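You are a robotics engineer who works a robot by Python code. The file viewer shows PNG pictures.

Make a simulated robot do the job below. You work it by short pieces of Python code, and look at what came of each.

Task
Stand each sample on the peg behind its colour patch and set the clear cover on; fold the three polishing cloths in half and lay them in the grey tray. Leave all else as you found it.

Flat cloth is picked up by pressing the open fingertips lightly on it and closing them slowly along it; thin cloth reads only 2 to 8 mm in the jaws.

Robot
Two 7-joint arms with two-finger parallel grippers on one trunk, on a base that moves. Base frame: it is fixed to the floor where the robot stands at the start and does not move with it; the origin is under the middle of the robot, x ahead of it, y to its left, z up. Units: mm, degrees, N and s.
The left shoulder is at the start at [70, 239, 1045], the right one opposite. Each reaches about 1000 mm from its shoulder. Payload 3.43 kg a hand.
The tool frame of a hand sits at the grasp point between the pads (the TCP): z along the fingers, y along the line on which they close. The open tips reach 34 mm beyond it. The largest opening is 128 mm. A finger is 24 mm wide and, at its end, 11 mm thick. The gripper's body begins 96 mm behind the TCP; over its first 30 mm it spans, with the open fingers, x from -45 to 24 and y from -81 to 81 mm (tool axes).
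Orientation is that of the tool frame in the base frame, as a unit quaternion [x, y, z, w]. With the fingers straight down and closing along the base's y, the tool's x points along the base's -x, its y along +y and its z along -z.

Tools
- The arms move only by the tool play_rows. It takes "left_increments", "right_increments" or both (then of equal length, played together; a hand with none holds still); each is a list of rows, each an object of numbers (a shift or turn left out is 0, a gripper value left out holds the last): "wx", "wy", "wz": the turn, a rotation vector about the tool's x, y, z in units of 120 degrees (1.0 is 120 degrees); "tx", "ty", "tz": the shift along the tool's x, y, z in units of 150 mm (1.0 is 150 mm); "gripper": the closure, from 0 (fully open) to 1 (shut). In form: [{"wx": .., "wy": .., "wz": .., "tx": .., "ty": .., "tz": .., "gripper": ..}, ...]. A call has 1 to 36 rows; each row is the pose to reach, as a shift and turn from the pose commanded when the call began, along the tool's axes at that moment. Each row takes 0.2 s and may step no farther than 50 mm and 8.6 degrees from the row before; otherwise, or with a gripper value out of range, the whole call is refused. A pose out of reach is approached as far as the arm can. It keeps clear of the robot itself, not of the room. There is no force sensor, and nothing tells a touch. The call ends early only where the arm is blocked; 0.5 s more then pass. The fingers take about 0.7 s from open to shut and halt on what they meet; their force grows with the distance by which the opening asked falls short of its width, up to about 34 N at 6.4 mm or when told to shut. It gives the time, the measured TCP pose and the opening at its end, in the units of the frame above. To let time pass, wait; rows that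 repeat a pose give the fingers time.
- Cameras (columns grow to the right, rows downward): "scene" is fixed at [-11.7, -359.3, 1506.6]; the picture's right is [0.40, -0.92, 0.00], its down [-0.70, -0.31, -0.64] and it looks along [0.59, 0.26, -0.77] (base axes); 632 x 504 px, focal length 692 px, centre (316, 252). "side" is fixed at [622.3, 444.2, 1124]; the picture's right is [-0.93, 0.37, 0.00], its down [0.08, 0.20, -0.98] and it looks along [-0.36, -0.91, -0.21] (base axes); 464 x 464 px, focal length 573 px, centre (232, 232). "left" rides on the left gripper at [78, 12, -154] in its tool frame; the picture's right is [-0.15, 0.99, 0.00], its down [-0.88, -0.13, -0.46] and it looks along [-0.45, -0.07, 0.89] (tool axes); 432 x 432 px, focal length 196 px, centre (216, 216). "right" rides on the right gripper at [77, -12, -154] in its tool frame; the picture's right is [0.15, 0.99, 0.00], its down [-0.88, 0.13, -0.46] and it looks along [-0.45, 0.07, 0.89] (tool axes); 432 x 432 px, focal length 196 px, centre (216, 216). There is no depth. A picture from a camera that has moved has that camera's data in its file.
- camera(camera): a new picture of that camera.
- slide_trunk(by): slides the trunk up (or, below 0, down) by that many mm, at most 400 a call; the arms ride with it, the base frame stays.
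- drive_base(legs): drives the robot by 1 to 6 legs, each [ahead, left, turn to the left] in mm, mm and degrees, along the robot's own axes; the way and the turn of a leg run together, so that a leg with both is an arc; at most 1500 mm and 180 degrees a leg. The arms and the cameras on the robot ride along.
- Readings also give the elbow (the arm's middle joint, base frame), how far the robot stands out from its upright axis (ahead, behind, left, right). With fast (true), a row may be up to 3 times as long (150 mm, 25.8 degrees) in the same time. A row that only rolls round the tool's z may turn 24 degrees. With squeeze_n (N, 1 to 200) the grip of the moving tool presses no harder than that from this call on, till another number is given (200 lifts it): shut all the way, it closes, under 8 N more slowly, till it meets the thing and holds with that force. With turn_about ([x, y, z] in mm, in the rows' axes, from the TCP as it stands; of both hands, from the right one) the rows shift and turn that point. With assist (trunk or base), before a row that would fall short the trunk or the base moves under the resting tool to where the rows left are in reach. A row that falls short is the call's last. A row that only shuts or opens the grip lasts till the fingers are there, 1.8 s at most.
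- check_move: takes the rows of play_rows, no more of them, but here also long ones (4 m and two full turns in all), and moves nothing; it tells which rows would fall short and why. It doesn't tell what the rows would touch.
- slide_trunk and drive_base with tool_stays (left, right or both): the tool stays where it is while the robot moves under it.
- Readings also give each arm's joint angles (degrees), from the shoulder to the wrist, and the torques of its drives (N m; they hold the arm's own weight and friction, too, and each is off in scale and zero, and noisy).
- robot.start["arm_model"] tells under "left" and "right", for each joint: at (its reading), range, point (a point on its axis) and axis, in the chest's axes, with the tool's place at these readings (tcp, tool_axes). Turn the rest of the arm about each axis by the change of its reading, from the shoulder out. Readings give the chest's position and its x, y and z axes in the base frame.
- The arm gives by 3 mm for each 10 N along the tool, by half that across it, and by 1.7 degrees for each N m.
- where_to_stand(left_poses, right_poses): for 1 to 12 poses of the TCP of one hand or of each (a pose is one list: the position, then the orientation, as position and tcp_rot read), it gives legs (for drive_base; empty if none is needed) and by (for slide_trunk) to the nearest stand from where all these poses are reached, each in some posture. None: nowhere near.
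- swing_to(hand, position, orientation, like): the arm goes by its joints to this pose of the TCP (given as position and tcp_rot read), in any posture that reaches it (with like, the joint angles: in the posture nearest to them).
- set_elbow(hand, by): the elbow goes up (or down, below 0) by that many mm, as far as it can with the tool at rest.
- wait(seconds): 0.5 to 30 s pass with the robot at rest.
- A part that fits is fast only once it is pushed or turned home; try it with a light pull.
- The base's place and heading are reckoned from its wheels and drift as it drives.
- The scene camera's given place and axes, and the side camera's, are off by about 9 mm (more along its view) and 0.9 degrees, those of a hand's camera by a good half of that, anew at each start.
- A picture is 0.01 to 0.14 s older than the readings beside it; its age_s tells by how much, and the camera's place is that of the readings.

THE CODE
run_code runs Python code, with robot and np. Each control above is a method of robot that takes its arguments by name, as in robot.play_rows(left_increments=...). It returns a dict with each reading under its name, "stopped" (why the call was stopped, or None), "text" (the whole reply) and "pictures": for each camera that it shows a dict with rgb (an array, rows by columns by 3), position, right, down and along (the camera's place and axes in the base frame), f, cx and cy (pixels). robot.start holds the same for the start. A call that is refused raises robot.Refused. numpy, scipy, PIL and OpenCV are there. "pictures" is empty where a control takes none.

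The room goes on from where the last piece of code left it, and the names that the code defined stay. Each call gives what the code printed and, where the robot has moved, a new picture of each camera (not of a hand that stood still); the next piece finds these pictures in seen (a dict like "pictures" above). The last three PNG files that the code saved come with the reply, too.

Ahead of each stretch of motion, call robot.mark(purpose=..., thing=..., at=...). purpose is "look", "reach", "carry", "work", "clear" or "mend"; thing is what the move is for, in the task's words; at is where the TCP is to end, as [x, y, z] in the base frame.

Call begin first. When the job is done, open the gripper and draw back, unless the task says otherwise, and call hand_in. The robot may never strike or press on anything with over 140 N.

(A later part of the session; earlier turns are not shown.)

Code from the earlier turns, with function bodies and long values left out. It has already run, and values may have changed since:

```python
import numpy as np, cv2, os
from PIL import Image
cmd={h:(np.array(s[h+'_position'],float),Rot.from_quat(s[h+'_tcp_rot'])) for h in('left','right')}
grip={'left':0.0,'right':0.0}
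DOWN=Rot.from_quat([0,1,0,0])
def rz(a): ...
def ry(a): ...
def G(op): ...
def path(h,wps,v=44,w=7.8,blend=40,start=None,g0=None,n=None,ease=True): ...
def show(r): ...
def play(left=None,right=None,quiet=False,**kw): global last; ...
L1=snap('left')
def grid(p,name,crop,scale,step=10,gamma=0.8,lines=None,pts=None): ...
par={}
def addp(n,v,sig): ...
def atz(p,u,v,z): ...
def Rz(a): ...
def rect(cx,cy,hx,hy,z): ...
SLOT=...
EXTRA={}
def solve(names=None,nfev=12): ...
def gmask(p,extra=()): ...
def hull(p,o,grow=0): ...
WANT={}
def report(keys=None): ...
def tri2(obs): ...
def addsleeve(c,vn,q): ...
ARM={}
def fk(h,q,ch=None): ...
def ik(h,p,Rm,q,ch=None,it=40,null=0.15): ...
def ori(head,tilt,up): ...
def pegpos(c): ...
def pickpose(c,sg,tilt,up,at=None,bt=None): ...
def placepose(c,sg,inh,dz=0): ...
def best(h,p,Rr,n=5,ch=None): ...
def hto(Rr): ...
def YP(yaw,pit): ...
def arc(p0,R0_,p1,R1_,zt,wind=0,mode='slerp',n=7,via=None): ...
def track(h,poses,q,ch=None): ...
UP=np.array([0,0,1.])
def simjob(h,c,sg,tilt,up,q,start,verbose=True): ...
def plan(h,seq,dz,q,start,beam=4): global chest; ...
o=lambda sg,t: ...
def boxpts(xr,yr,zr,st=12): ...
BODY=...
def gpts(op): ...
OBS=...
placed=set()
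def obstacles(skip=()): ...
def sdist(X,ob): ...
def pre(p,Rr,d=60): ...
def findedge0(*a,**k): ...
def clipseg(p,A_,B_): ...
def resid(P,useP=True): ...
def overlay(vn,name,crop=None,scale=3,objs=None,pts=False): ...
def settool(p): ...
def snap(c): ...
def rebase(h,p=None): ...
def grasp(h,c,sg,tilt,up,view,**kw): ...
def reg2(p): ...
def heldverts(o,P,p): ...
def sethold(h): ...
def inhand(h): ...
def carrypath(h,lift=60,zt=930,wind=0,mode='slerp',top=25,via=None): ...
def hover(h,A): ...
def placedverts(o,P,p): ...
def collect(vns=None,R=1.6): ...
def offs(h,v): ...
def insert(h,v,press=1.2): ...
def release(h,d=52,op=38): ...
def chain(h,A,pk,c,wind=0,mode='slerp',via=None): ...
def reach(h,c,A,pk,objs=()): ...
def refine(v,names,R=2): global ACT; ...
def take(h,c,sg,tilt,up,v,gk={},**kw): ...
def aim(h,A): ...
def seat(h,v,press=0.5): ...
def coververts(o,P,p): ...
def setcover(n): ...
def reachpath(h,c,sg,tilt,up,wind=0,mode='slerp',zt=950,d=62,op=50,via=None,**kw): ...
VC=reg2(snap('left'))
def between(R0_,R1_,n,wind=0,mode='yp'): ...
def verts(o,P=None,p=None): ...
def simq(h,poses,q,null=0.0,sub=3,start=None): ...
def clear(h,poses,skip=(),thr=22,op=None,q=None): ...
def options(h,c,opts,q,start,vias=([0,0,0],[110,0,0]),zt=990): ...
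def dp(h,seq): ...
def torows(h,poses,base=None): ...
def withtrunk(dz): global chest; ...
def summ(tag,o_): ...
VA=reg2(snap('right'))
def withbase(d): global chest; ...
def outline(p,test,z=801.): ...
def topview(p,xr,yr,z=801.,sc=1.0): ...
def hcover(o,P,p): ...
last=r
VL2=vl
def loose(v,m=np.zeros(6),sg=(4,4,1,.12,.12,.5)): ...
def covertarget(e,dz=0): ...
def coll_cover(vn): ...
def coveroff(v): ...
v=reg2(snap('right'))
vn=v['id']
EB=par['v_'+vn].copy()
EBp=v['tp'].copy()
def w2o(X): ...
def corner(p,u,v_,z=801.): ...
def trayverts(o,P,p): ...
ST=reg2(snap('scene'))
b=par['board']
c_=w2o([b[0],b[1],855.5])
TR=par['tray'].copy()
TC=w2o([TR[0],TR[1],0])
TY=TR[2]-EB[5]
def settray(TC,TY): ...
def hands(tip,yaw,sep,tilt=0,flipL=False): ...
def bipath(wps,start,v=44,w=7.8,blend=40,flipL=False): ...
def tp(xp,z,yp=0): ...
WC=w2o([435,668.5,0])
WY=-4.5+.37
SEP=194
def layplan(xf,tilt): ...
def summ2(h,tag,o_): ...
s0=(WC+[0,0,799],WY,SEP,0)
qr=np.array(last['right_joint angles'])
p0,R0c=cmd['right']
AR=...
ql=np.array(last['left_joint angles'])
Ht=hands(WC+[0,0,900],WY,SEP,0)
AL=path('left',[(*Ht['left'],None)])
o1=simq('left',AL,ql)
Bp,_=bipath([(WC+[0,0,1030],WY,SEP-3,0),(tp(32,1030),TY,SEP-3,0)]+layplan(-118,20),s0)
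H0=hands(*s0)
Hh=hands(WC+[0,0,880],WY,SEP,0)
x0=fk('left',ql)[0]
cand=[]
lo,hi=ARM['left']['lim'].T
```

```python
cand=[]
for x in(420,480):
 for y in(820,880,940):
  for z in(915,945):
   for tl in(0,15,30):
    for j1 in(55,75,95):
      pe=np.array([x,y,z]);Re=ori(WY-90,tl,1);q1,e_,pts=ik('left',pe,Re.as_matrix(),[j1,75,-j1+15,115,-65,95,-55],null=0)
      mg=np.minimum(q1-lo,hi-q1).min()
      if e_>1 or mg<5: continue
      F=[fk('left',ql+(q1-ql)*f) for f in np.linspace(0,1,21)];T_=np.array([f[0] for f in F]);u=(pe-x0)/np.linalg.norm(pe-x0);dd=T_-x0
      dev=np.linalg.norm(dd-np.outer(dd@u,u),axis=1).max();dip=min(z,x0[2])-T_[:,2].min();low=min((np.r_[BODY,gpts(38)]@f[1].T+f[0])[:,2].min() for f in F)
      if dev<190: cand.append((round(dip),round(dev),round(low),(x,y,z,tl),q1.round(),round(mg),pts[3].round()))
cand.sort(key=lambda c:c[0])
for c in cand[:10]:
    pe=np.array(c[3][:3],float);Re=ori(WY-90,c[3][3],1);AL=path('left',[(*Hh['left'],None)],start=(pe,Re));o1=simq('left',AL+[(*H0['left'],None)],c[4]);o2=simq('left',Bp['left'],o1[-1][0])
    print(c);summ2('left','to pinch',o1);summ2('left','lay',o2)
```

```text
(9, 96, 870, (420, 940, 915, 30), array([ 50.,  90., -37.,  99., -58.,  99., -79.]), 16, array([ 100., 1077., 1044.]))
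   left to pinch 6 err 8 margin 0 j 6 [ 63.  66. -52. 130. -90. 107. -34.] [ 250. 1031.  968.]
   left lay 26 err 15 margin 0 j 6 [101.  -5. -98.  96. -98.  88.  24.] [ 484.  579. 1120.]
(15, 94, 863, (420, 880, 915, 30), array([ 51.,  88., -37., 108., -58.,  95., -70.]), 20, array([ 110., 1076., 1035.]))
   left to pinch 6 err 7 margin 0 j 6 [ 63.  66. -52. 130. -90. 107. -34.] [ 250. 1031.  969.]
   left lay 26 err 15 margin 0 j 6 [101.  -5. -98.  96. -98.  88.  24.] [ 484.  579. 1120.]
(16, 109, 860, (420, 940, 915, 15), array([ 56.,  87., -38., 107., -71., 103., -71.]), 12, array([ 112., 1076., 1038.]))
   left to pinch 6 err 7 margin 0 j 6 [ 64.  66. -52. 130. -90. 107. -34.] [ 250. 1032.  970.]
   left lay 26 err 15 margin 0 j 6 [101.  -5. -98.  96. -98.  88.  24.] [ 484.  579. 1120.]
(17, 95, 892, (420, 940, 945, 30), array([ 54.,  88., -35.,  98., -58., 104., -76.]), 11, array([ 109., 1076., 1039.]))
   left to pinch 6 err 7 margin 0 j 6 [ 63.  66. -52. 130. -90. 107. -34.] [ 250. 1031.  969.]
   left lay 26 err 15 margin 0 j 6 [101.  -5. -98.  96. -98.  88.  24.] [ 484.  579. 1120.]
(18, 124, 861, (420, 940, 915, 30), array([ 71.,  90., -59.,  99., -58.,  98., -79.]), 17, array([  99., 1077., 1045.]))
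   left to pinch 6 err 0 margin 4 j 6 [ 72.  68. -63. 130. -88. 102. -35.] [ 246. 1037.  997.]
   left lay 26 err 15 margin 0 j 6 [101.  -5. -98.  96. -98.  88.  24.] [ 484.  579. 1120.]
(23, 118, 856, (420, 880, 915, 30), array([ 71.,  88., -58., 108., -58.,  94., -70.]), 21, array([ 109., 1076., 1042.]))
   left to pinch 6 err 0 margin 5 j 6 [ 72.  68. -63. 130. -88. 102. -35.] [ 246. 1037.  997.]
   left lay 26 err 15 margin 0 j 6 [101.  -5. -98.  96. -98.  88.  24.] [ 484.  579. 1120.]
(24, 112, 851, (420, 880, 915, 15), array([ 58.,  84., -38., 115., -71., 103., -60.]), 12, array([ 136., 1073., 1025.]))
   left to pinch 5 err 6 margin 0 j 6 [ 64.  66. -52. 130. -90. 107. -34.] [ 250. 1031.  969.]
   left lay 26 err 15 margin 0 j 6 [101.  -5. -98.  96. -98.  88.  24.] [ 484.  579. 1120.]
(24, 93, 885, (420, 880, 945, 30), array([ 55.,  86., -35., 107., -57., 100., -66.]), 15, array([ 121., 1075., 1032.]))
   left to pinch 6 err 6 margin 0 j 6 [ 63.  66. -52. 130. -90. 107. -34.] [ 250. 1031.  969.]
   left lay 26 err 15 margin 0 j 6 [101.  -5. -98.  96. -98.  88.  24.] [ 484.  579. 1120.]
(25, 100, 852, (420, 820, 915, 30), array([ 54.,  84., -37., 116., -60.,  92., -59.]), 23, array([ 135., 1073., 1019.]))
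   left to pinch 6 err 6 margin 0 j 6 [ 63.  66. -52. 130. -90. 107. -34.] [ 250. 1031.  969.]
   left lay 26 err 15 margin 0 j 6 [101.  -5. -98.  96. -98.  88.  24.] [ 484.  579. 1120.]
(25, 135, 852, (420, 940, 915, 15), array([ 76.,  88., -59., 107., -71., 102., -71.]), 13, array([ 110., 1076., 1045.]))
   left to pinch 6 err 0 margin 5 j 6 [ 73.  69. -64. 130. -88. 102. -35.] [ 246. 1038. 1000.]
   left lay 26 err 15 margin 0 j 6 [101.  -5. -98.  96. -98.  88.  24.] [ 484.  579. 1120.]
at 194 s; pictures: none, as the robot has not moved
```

```python
def cl(c): c=np.array(c,float);m=c.mean(0);d=(c[1]+c[2]-c[0]-c[3]);return np.r_[m,0],np.degrees(np.arctan2(d[1],d[0]))
TEAL=cl([(321,885),(567.5,843),(606,1089),(357.8,1131.5)]);YEL=cl([(635,863),(889,843.6),(902,1096),(648,1112)]);print(TEAL,YEL)
for dz in(80,130):
  print('dz',dz);withbase([0,0,dz]);x0=fk('left',ql)[0];cand=[]
  for y in(770,820):
   for z in(905,935):
    for tl in(0,15):
     for j1 in(70,85,100,115):
      pe=np.array([440,y,z]);Re=ori(WY-90,tl,1);q1,e_,pts=ik('left',pe,Re.as_matrix(),[j1,70,-j1+10,120,-70,90,-45],null=0);mg=np.minimum(q1-lo,hi-q1).min()
      if e_>1 or mg<5: continue
      F=[fk('left',ql+(q1-ql)*f) for f in np.linspace(0,1,21)];T_=np.array([f[0] for f in F]);u=(pe-x0)/np.linalg.norm(pe-x0);dd=T_-x0
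      dev=np.linalg.norm(dd-np.outer(dd@u,u),axis=1).max();dip=z-T_[:,2].min();low=min((np.r_[BODY,gpts(38)]@f[1].T+f[0])[:,2].min() for f in F)
      if dev<190 and dip<42 and low>835: cand.append((round(dip),round(dev),round(low),(440,y,z,tl),q1.round(),round(mg),pts[3].round()))
  cand.sort(key=lambda c:(-round(c[4][0]/10),c[3][1],c[3][3],c[0]))
  for c in cand[:5]: print(c)
  c=cand[0];o1=simq('left',[(*Hh['left'],None),(*H0['left'],None)],c[4]);o2=simq('left',Bp['left'],o1[-1][0]);summ2('left','lay',o2)
  o3=simq('right',[(np.r_[Hh['right'][0][:2],975],Hh['right'][1],None),(*H0['right'],None)],qr);summ2('right','reach',o3);o4=simq('right',Bp['right'],o3[-1][0]);summ2('right','lay',o4)
  withbase(None)
  Q={'left':o2[-1][0],'right':o4[-1][0]};st=(tp(-98,813),TY,SEP,20);cur=np.array([0,0,dz],float)
  for (C_,Y_),bs,bt_,xf in((TEAL,[40,450,dz],[60,-60,dz],-62),(YEL,[70,450,dz],[70,-100,dz],-6)):
    withbase(cur);up_=(st[0]*[1,1,0]+[0,0,1000],TY,SEP,0);P1,_=bipath([up_],st)
    for h in Q: Q[h]=simq(h,P1[h],Q[h])[-1][0]
    withbase(None);withbase(bs);st=(up_[0]+(bs-cur)*[1,1,0],TY,SEP,0);P2,_=bipath([(C_+[0,0,880],Y_,SEP,0),(C_+[0,0,799],Y_,SEP,0),(C_+[0,0,1030],Y_,SEP,0)],st)
    for h in Q: o_=simq(h,P2[h],Q[h]);summ2(h,'pinch',o_);Q[h]=o_[-1][0]
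    withbase(None);withbase(bt_);st=(C_+[0,0,1030]+(np.array(bt_)-bs)*[1,1,0],Y_,SEP,0);P3,_=bipath([(tp(xf+150,1000),TY,SEP,10)]+layplan(xf,30),st)
    for h in Q: o_=simq(h,P3[h],Q[h]);summ2(h,'lay',o_);Q[h]=o_[-1][0]
    withbase(None);cur=np.array(bt_,float);st=(tp(xf+20,813),TY,SEP,30)
```

```text
(array([463.075, 987.125,   0.   ]), np.float64(-9.693178261463917)) (array([768.5 , 978.65,   0.  ]), np.float64(-3.986214626302321))
dz 80
(39, 167, 856, (440, 820, 935, 15), array([ 83.,  81., -75., 120., -75.,  89., -54.]), 24, array([ 166., 1067., 1115.]))
(26, 160, 838, (440, 820, 905, 15), array([ 66.,  80., -61., 121., -78.,  88., -54.]), 23, array([ 165., 1066., 1092.]))
(32, 153, 862, (440, 820, 935, 15), array([ 70.,  80., -60., 120., -76.,  92., -53.]), 23, array([ 169., 1066., 1098.]))
   left lay 26 err 0 margin 4 j 6 [  90.   -5.  -98.   96. -109.   90.   25.] [ 492.  579. 1115.]
   right reach 2 err 0 margin 5 j 2 [ 119.  -18. -126.  101.  118.  -45.   12.] [ 431.  328. 1297.]
   right lay 26 err 0 margin 7 j 2 [ 114.   58. -132.  120.   74.  -52.  -36.] [ 307. -180. 1205.]
   left pinch 19 err 0 margin 9 j 6 [102.  47. -72. 126. -67. 106. -17.] [ 410. 1396. 1193.]
   right pinch 19 err 0 margin 20 j 4 [ 134.   11. -107.  116.  128.  -67.   11.] [ 426.  573. 1411.]
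   left lay 17 err 0 margin 9 j 6 [  89.    2. -101.  111. -120.   97.   33.] [ 557.  571. 1106.]
   right lay 17 err 0 margin 14 j 4 [ 108.   55. -127.  130.   51.  -55.  -13.] [ 396. -222. 1186.]
   left pinch 17 err 0 margin 7 j 6 [100.  28. -79.  71. -86. 108. -50.] [ 523. 1275. 1195.]
   right pinch 17 err 0 margin 25 j 2 [ 117.    2. -114.   60.  125.  -86.  -35.] [ 529.  636. 1307.]
   left lay 13 err 0 margin 8 j 6 [  86.   10.  -98.  111. -124.   96.   24.] [ 564.  594. 1087.]
   right lay 13 err 0 margin 17 j 3 [ 109.   43. -130.  122.   54.  -51.   -7.] [ 463. -200. 1214.]
dz 130
(40, 187, 854, (440, 770, 935, 15), array([ 79.,  77., -78., 125., -81.,  82., -47.]), 19, array([ 195., 1059., 1150.]))
(24, 188, 841, (440, 820, 905, 15), array([ 75.,  81., -79., 120., -82.,  79., -57.]), 24, array([ 163., 1067., 1149.]))
(28, 179, 866, (440, 820, 935, 15), array([ 78.,  81., -78., 121., -79.,  83., -56.]), 23, array([ 163., 1068., 1155.]))
(34, 175, 859, (440, 770, 935, 15), array([ 66.,  75., -63., 125., -82.,  86., -46.]), 19, array([ 195., 1057., 1126.]))
(36, 187, 856, (440, 820, 935, 0), array([ 69.,  75., -65., 127., -92.,  97., -44.]), 17, array([ 201., 1056., 1132.]))
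   left lay 26 err 0 margin 9 j 6 [  85.   -6. -101.   94. -114.   89.   25.] [ 489.  577. 1126.]
   right reach 2 err 0 margin 3 j 2 [ 114.  -20. -130.   99.  114.  -41.   14.] [ 438.  343. 1313.]
   right lay 26 err 0 margin 4 j 2 [ 110.   56. -136.  118.   67.  -47.  -32.] [ 325. -170. 1241.]
   left pinch 19 err 0 margin 11 j 4 [ 98.  49. -76. 130. -73. 102. -17.] [ 407. 1403. 1220.]
   right pinch 19 err 0 margin 17 j 3 [ 130.    9. -110.  119.  122.  -63.   15.] [ 445.  584. 1440.]
   left lay 17 err 0 margin 13 j 6 [  84.    1. -104.  109. -126.   95.   33.] [ 554.  569. 1118.]
   right lay 17 err 0 margin 17 j 4 [ 102.   53. -129.  127.   43.  -53.   -8.] [ 411. -214. 1211.]
   left pinch 17 err 0 margin 11 j 6 [ 97.  30. -81.  75. -88. 104. -49.] [ 522. 1285. 1220.]
   right pinch 17 err 0 margin 22 j 3 [ 115.    3. -117.   64.  124.  -80.  -33.] [ 538.  632. 1338.]
   left lay 13 err 0 margin 12 j 6 [  82.   10. -101.  109. -129.   94.   24.] [ 560.  593. 1103.]
   right lay 13 err 0 margin 14 j 3 [ 104.   41. -132.  120.   46.  -49.   -2.] [ 477. -191. 1235.]
at 194 s; pictures: none, as the robot has not moved
```

```python
p,Rr=cmd['right'];p=p+4*UP
robot.mark(purpose='clear',thing='clear cover',at=(p+90*UP).round().tolist())
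play(right=[(p,Rr,G(48))],quiet=True)
r=robot.slide_trunk(by=90);last=r
vl=rebase('left');v=reg2(rebase('right'));show(r);print(r['chest position'])
grip['right']=G(48)
vs=reg2(snap('scene'));addp('cv:2',[b[0],b[1],b[2]+90,16],[5,5,3,10])
def coververts(o,P,p):
    q=P[o];d=P['cvdim'];return np.r_[rect(0,0,d[0],d[1],0),rect(0,0,d[0],d[1],d[2])]@Rz(q[2]).T+[q[0],q[1],P['z0'][0]+(q[3] if len(q)>3 else 0)]
EXTRA['cv']=coververts
overlay(vs['id'],'a.png',(0,150,140,340),6,objs=['cv:2'])
loose(v,EB,(1,1,1,.1,.1,.2));overlay(v['id'],'b.png',objs=['cv:2','tr:0'],scale=2.5)
```

```text
t 197.0 stopped None
left [464.8, 1198.1, 1109.7] err [0.4 0.  0.1] 0.0 open 38.0 q [-32.0, 125.2, -2.0, 41.4, -38.0, 96.6, -148.4] elb [224.0, 997.0, 1323.0]
right [358.6, 358.1, 1023.4] err [-0.   0.1  0.1] 0.1 open 48.2 q [141.2, 16.8, -118.6, 134.9, 124.8, -52.6, 9.0] elb [347.0, 72.0, 1447.0]
[4.0, 407.5, 1130.8]
at 197 s; pictures: scene, right, left, side, a.png, b.png
```

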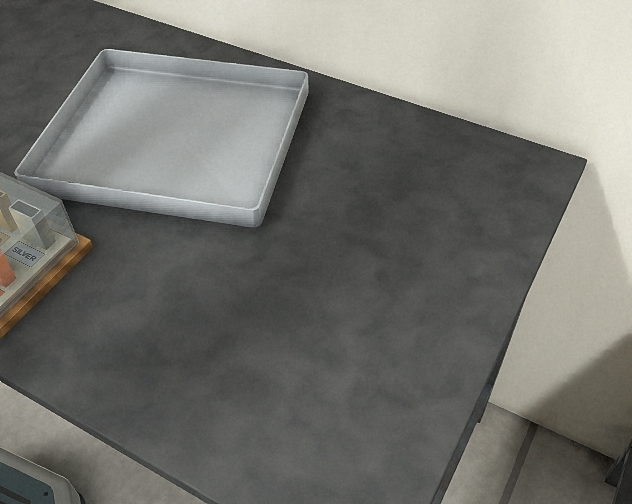

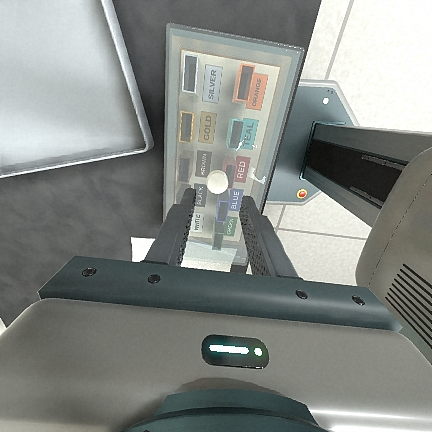

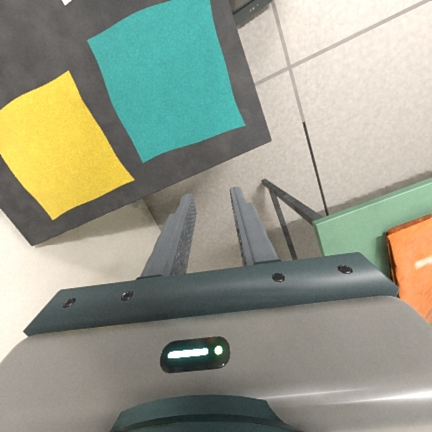

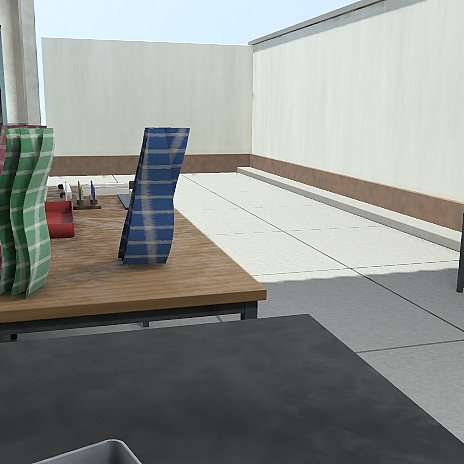

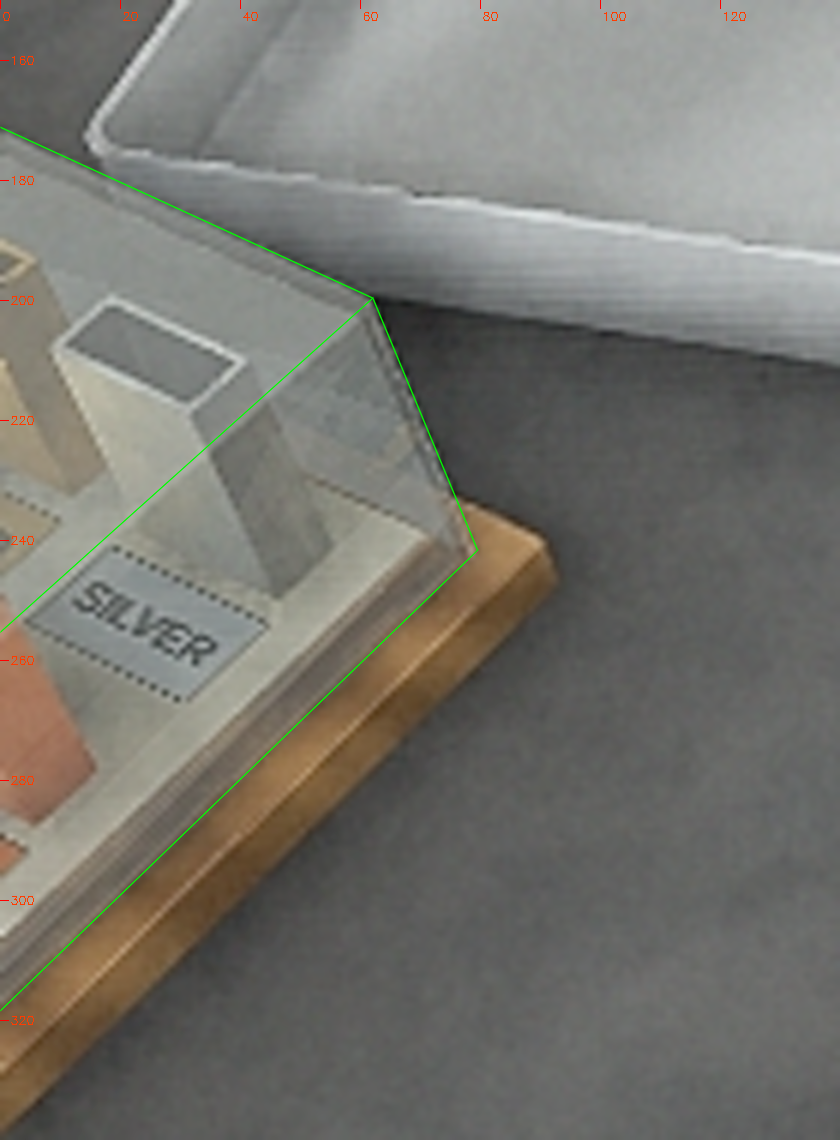

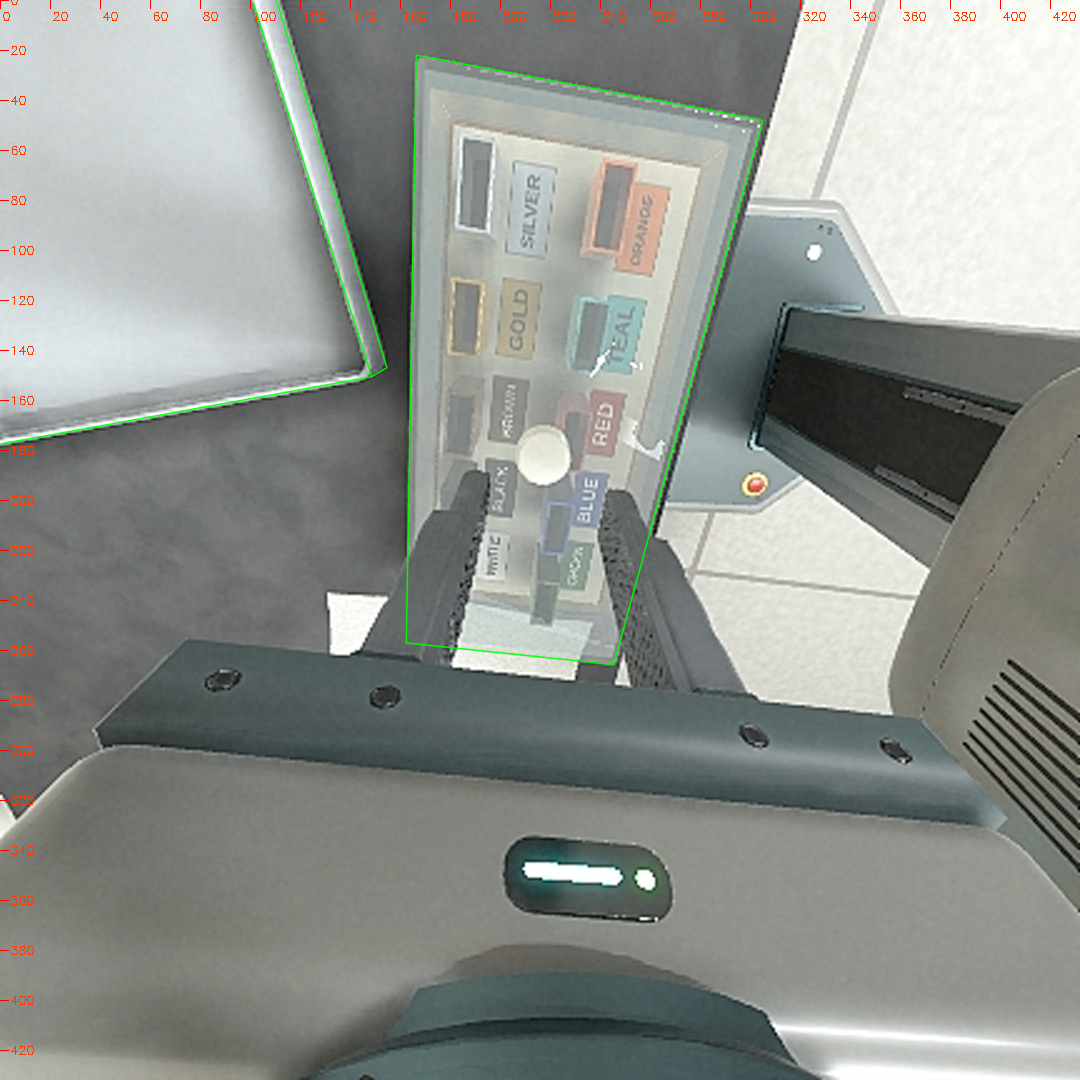

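```python
VL3=reg2(vl)
ql=np.array(last['left_joint angles']);pe=np.array([440,820,935.]);Re=ori(WY-90,15,1)
q1,e_,pts=ik('left',pe,Re.as_matrix(),[83,81,-76,120,-76,88,-54],null=0)
F=[fk('left',ql+(q1-ql)*f) for f in np.linspace(0,1,21)];print(q1.round(),min(f[0][2] for f in F).round(),min((np.r_[BODY,gpts(38)]@f[1].T+f[0])[:,2].min() for f in F).round())
robot.mark(purpose='reach',thing='white polishing cloth',at=H0['left'][0].round().tolist())
r=robot.swing_to(hand='left',position=pe.tolist(),orientation=Re.as_quat().round(5).tolist(),like=q1.round(1).tolist())
last=r;cmd['left']=(pe,Re);show(r)
vl=reg2(rebase('left'));Image.fromarray(topview(vl,(250,650),(450,900),sc=2)).save('a.png');VW1=vl
```

```text
[ 83.  81. -76. 121. -76.  88. -54.] 898.0 858.0
t 203.1 stopped None
left [440.4, 820.0, 935.1] err [0.4 0.  0.1] 0.2 open 38.0 q [78.9, 81.2, -71.7, 120.8, -75.6, 88.5, -54.3] elb [162.0, 1064.0, 1122.0]
right [358.7, 358.5, 1024.2] err [0.1 0.5 0.9] 0.1 open 48.2 q [141.2, 16.8, -118.4, 134.7, 125.0, -52.8, 8.9] elb [347.0, 72.0, 1447.0]
at 203 s; pictures: scene, left, side, a.png
```

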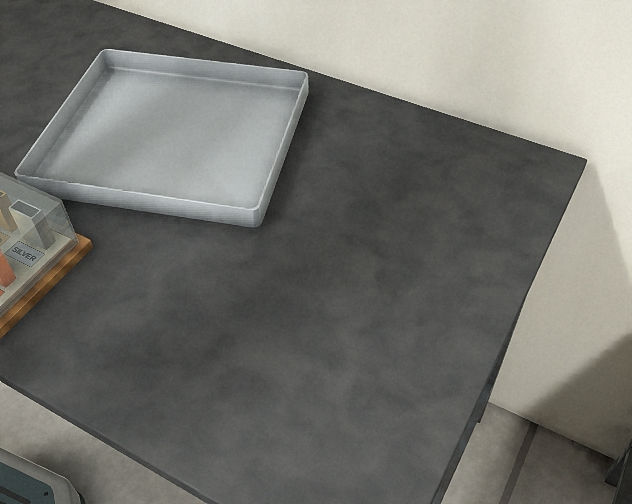

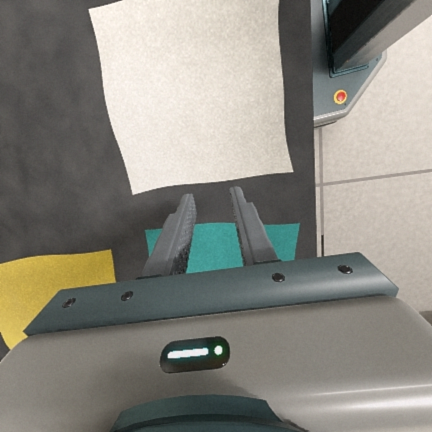

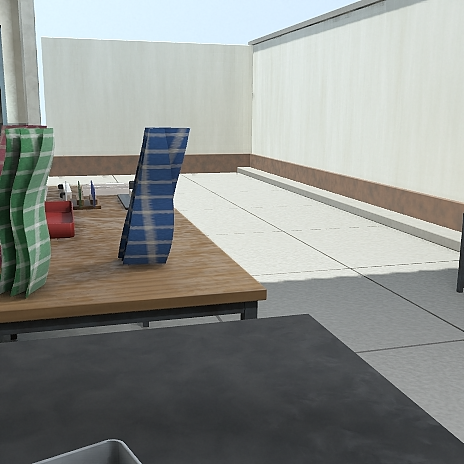

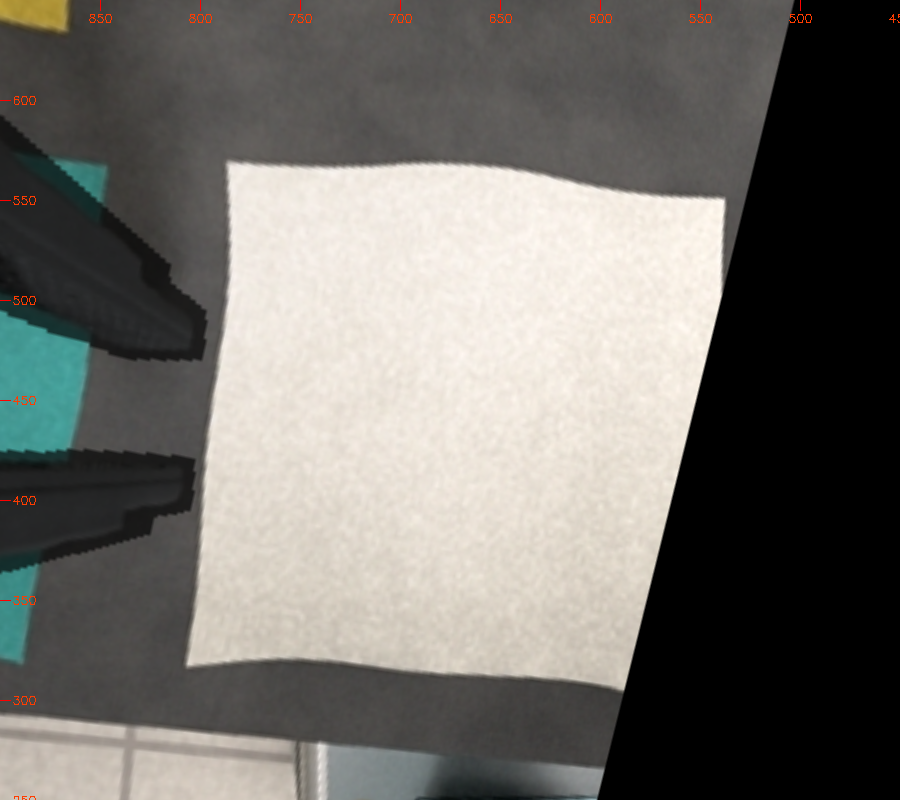

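```python
WC=np.array([435.3,671,0]);WY=-4.8;SEP=196;OPN=48
def check2(P):
    N=max(len(x) for x in P.values());P={h:list(x)+[x[-1]]*(N-len(x)) for h,x in P.items()}
    r=robot.check_move(**{h+'_increments':torows(h,x[:36]) for h,x in P.items()});print(r['text']);return 'every row' in r['text']
def setg(A,g): return [(a,b_,g) for a,b_,_ in A]
Hh=hands(WC+[0,0,822],WY,SEP,0);H0=hands(WC+[0,0,799],WY,SEP,0)
AR=setg(path('right',[(np.r_[Hh['right'][0][:2]+[0,5],985],Hh['right'][1],None),(*Hh['right'],None)],blend=35),G(OPN))
AL=setg(path('left',[(Hh['left'][0]+[0,0,35],Hh['left'][1],None),(*Hh['left'],None)],blend=20,n=len(AR)),G(OPN))
for k in SLOT: placed.add(k)
clear('right',AR+[(*H0['right'],G(OPN))],skip=['table']);clear('left',AL+[(*H0['left'],G(OPN))],skip=['table'])
s0=(WC+[0,0,799],WY,SEP,0)
Bp,_=bipath([(WC+[0,0,1040],WY,SEP-3,0),(tp(32,1040),TY,SEP-3,0)]+layplan(-118,20),s0)
check2({'left':AL[1::2]+[(*H0['left'],None)]+Bp['left'],'right':AR[1::2]+[(*H0['right'],None)]+Bp['right']})
```

```text
clearances 11 rows {} end q [ 119.  -18. -128.  101.  118.  -43.   12.] elbow [ 431.  330. 1304.] ik err 0.0
clearances 11 rows {} end q [ 72.  69. -80. 129. -99.  89. -36.] elbow [ 240. 1039. 1080.] ik err 0.0
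every row is in reach
at 203 s; pictures: scene, side
```

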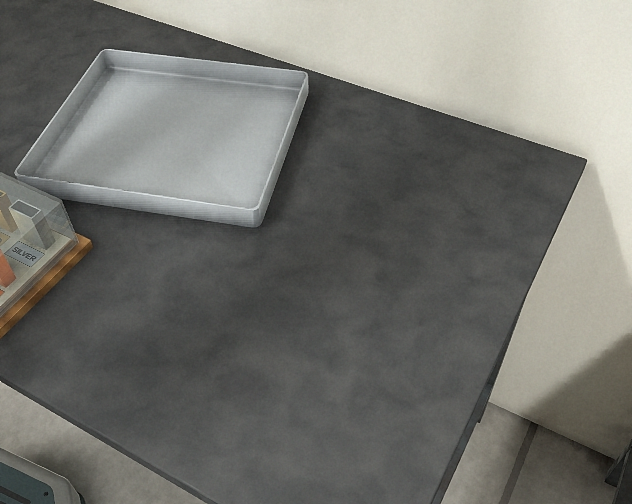

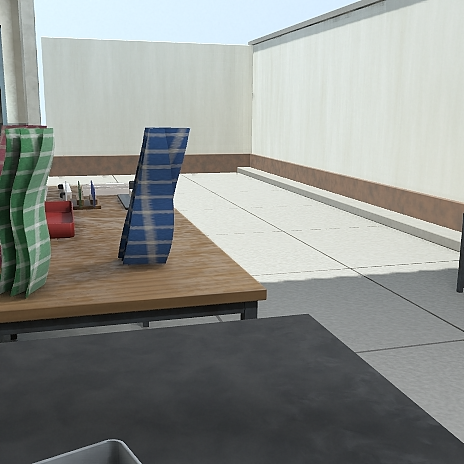

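```python
robot.mark(purpose='reach',thing='white polishing cloth',at=H0['right'][0].round().tolist())
play(left=AL,right=AR)
vl=reg2(rebase('left'));vr=reg2(rebase('right'));print(vl['tp'].round(1),vr['tp'].round(1),Hh['left'][0].round(1),Hh['right'][0].round(1))
def tv2(ps,xr,yr,z=801.,sc=1.5,marks=()):
    ims=[]
    for p in ps:
        im=topview(p,xr,yr,z,sc)
        for m in marks: cv2.drawMarker(im,(int((yr[1]-m[1])*sc),int((xr[1]-m[0])*sc)),(255,0,255),cv2.MARKER_CROSS,12,1)
        ims.append(im)
    return np.hstack(ims)
Image.fromarray(tv2([vl,vr],(270,600),(490,860),marks=[H0['left'][0],H0['right'][0]],sc=1.8)).save('a.png')
tqa={h:np.array(last[h+'_joint torques']) for h in('left','right')}
```

```text
t 205.8 stopped None
left [444.0, 768.4, 855.8] err [ 0.5 -0.3 -0.2] 0.2 open 48.0 q [74.5, 69.9, -78.0, 129.8, -95.9, 91.3, -35.9] elb [239.0, 1037.0, 1090.0]
right [428.6, 573.5, 857.1] err [1.5 0.2 1.1] 0.3 open 48.2 q [113.7, -12.8, -118.4, 101.7, 109.8, -54.5, 17.4] elb [454.0, 292.0, 1282.0]
[443.6 768.2 855.8] [428.6 573.2 856.9] [443.5 768.7 856. ] [427.1 573.3 856. ]
at 206 s; pictures: scene, right, left, side, a.png
```

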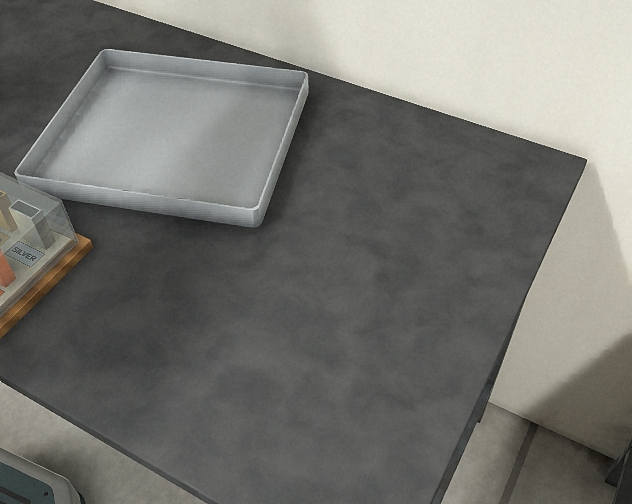

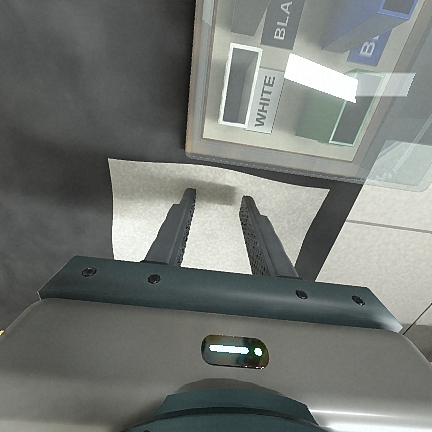

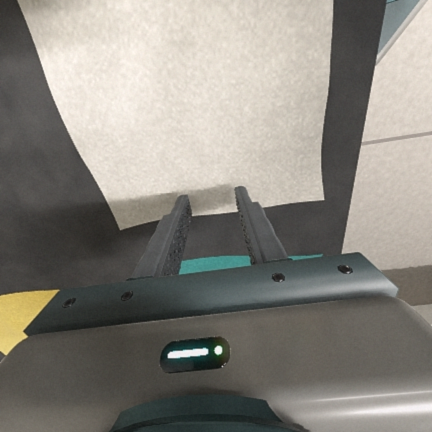

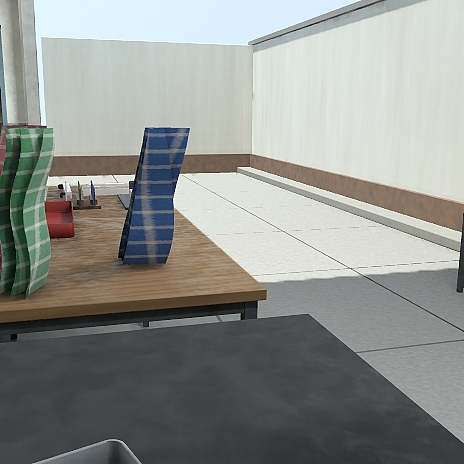

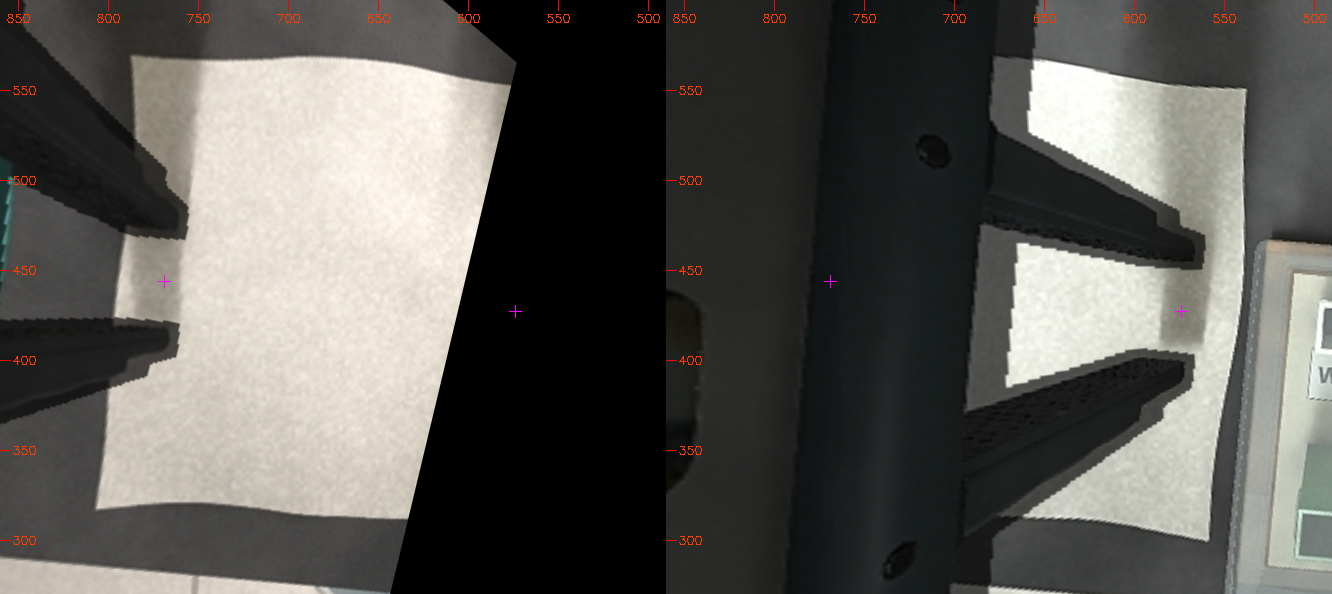

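```python
def rows2(states,g=None):
    out={'left':[],'right':[]}
    for k,st in enumerate(states):
        H=hands(*st)
        for h in out: out[h].append((*H[h],g[k] if isinstance(g,(list,np.ndarray)) else g))
    return out
P=rows2([(WC+[0,0,z],WY,SEP,0) for z in(813,805,801,799)],G(OPN))
r=play(**P)
for h in P: print(h,'tip z',round(snap(h)['tp'][2]-34,1),'dtq',(np.array(r[h+'_joint torques'])-tqa[h]).round(2))
```

```text
t 207.0 stopped None
left [444.3, 769.2, 835.6] err [0.8 0.5 2.6] 0.2 open 48.0 q [72.2, 69.8, -79.1, 129.4, -99.0, 89.4, -36.1] elb [238.0, 1037.0, 1083.0]
right [426.9, 573.3, 835.1] err [-0.2 -0.   2.1] 0.2 open 48.2 q [109.3, -12.2, -117.8, 101.5, 104.8, -56.0, 19.9] elb [466.0, 288.0, 1253.0]
left tip z 801.6 dtq [-0.95 -1.25 -1.93  0.49  0.4  -0.3  -0.04]
right tip z 801.0 dtq [-2.69 -1.69  0.05  0.64  0.1   0.18 -0.03]
at 207 s; pictures: scene, right, left, side
```

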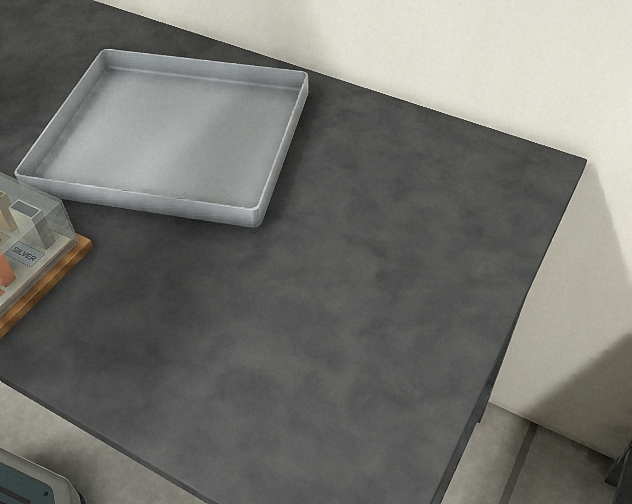

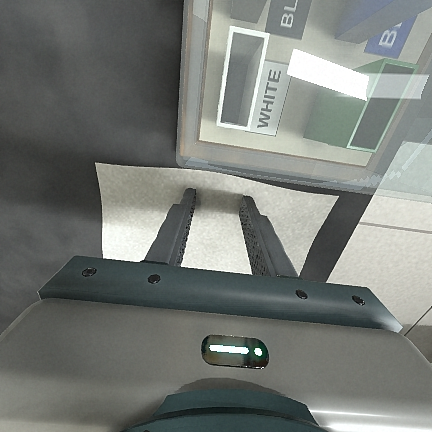

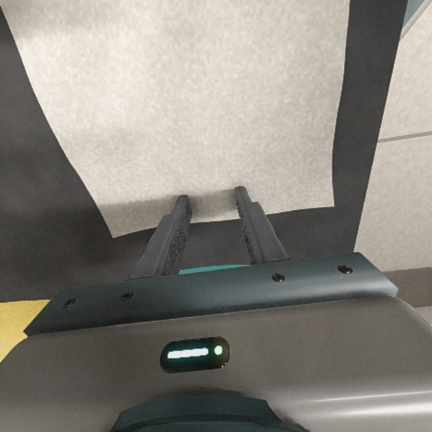

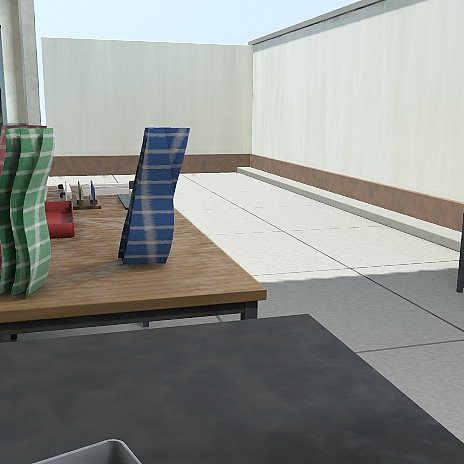

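```python
robot.mark(purpose='work',thing='white polishing cloth',at=H0['right'][0].round().tolist())
ops=[41,34,27,20,13,6,0]
r=play(**rows2([(WC+[0,0,799],WY,SEP,0)]*len(ops),[G(x) for x in ops]))
vl=reg2(snap('left'));vr=reg2(snap('right'))
Image.fromarray(tv2([vl,vr],(270,600),(490,860),marks=[H0['left'][0],H0['right'][0]],sc=1.8)).save('a.png')
Image.fromarray(np.hstack([grid(p,None,(60,60,370,290),2.5,0,1.3) for p in(vl,vr)])).save('b.png')
```

```text
t 216.3 stopped None
left [444.4, 768.9, 835.6] err [0.9 0.2 2.6] 0.5 open 2.0 q [72.1, 69.8, -79.0, 129.5, -99.0, 89.3, -36.2] elb [237.0, 1037.0, 1083.0]
right [427.3, 573.7, 835.1] err [0.2 0.4 2.1] 0.5 open 2.0 q [109.1, -12.1, -117.7, 101.4, 104.8, -56.1, 20.0] elb [466.0, 287.0, 1252.0]
at 216 s; pictures: scene, right, left, side, a.png, b.png
```

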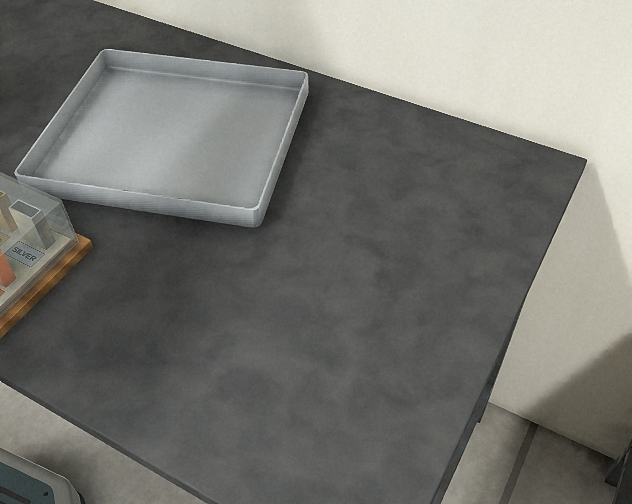

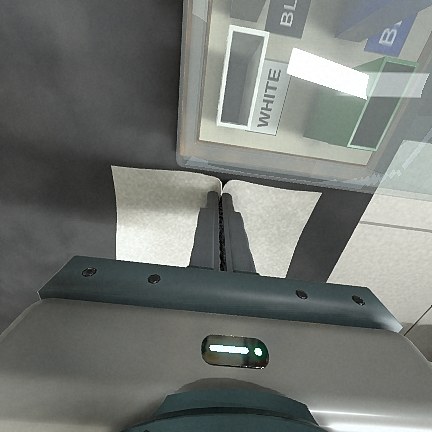

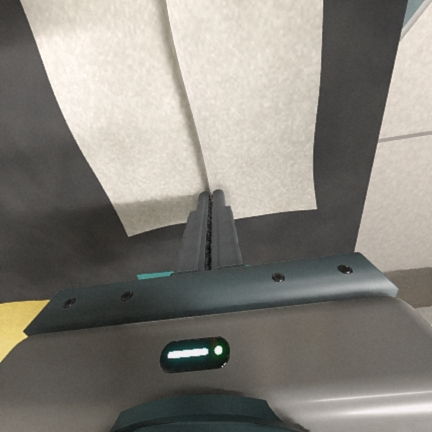

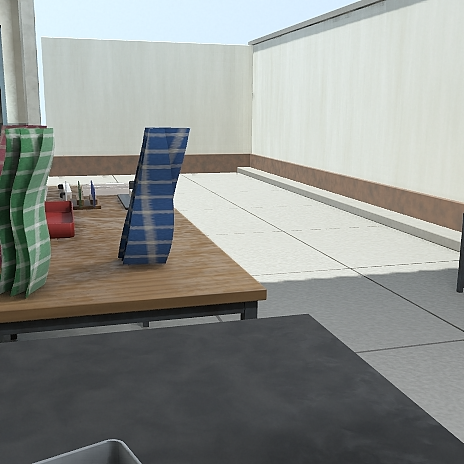

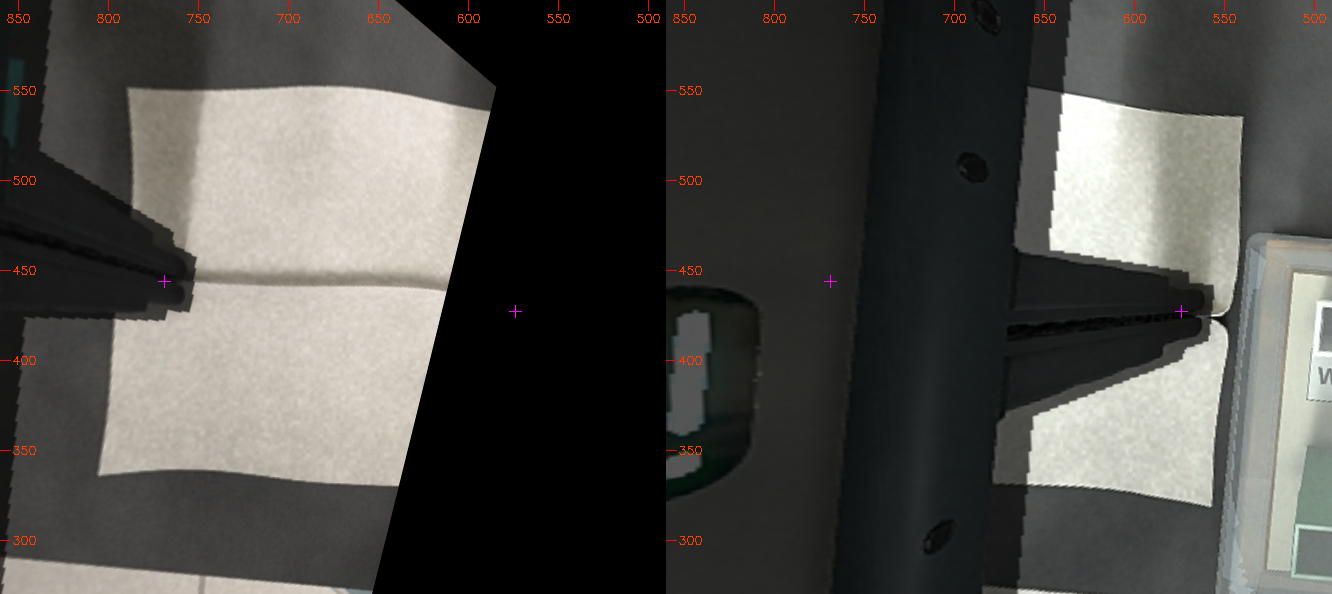

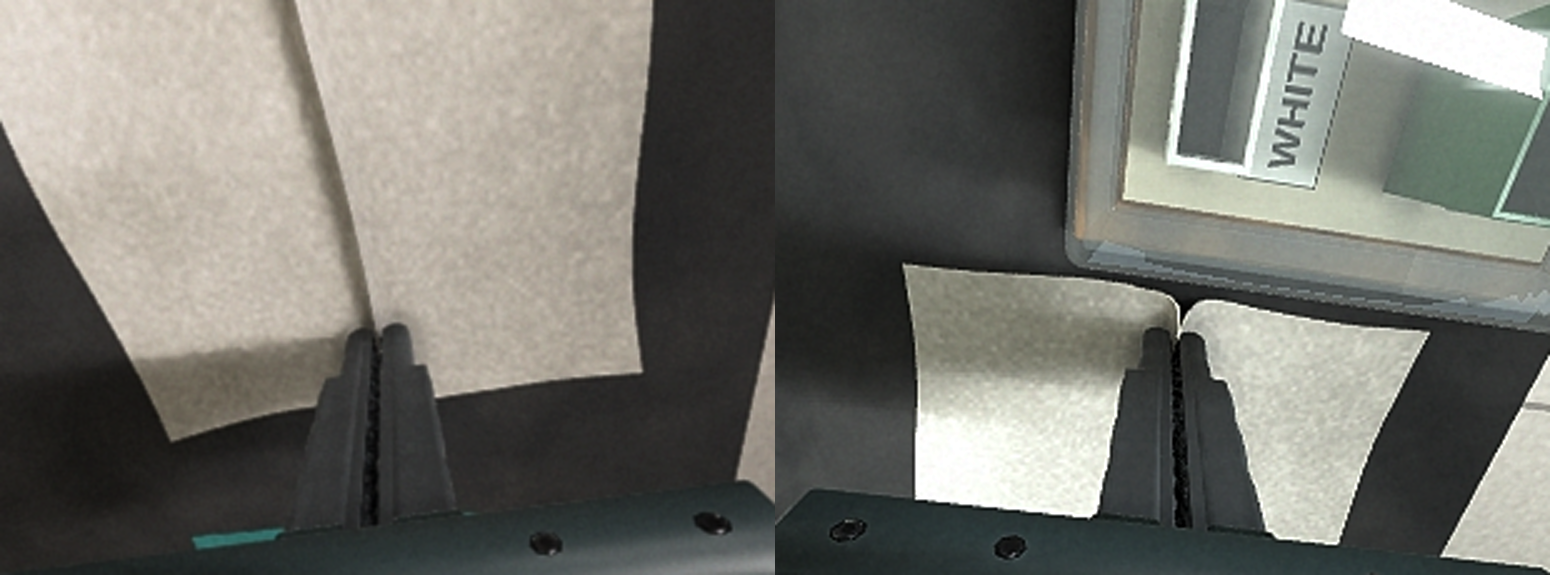

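```python
st=(WC+[0,0,799],WY,SEP,0)
P,states=bipath([(WC+[0,0,960],WY,SEP-2,0)],st,v=24)
robot.mark(purpose='work',thing='white polishing cloth',at=P['right'][-1][0].round().tolist())
r=play(**P);st=states[-1]
vl=reg2(snap('left'));vr=reg2(snap('right'))
Image.fromarray(np.hstack([grid(p,None,(100,0,340,290),3,0,1.0) for p in(vl,vr)])).save('b.png')
```

```text
t 218.7 stopped None
left [443.0, 768.1, 994.3] err [-0.4  0.4  0.3] 0.3 open 2.0 q [88.8, 68.2, -69.8, 128.2, -78.7, 105.1, -33.9] elb [254.0, 1033.0, 1139.0]
right [426.7, 574.1, 994.2] err [-0.5 -0.2  0.2] 0.4 open 2.0 q [120.5, -6.7, -104.4, 100.3, 118.4, -68.8, 13.3] elb [439.0, 250.0, 1338.0]
at 219 s; pictures: scene, right, left, side, b.png
```

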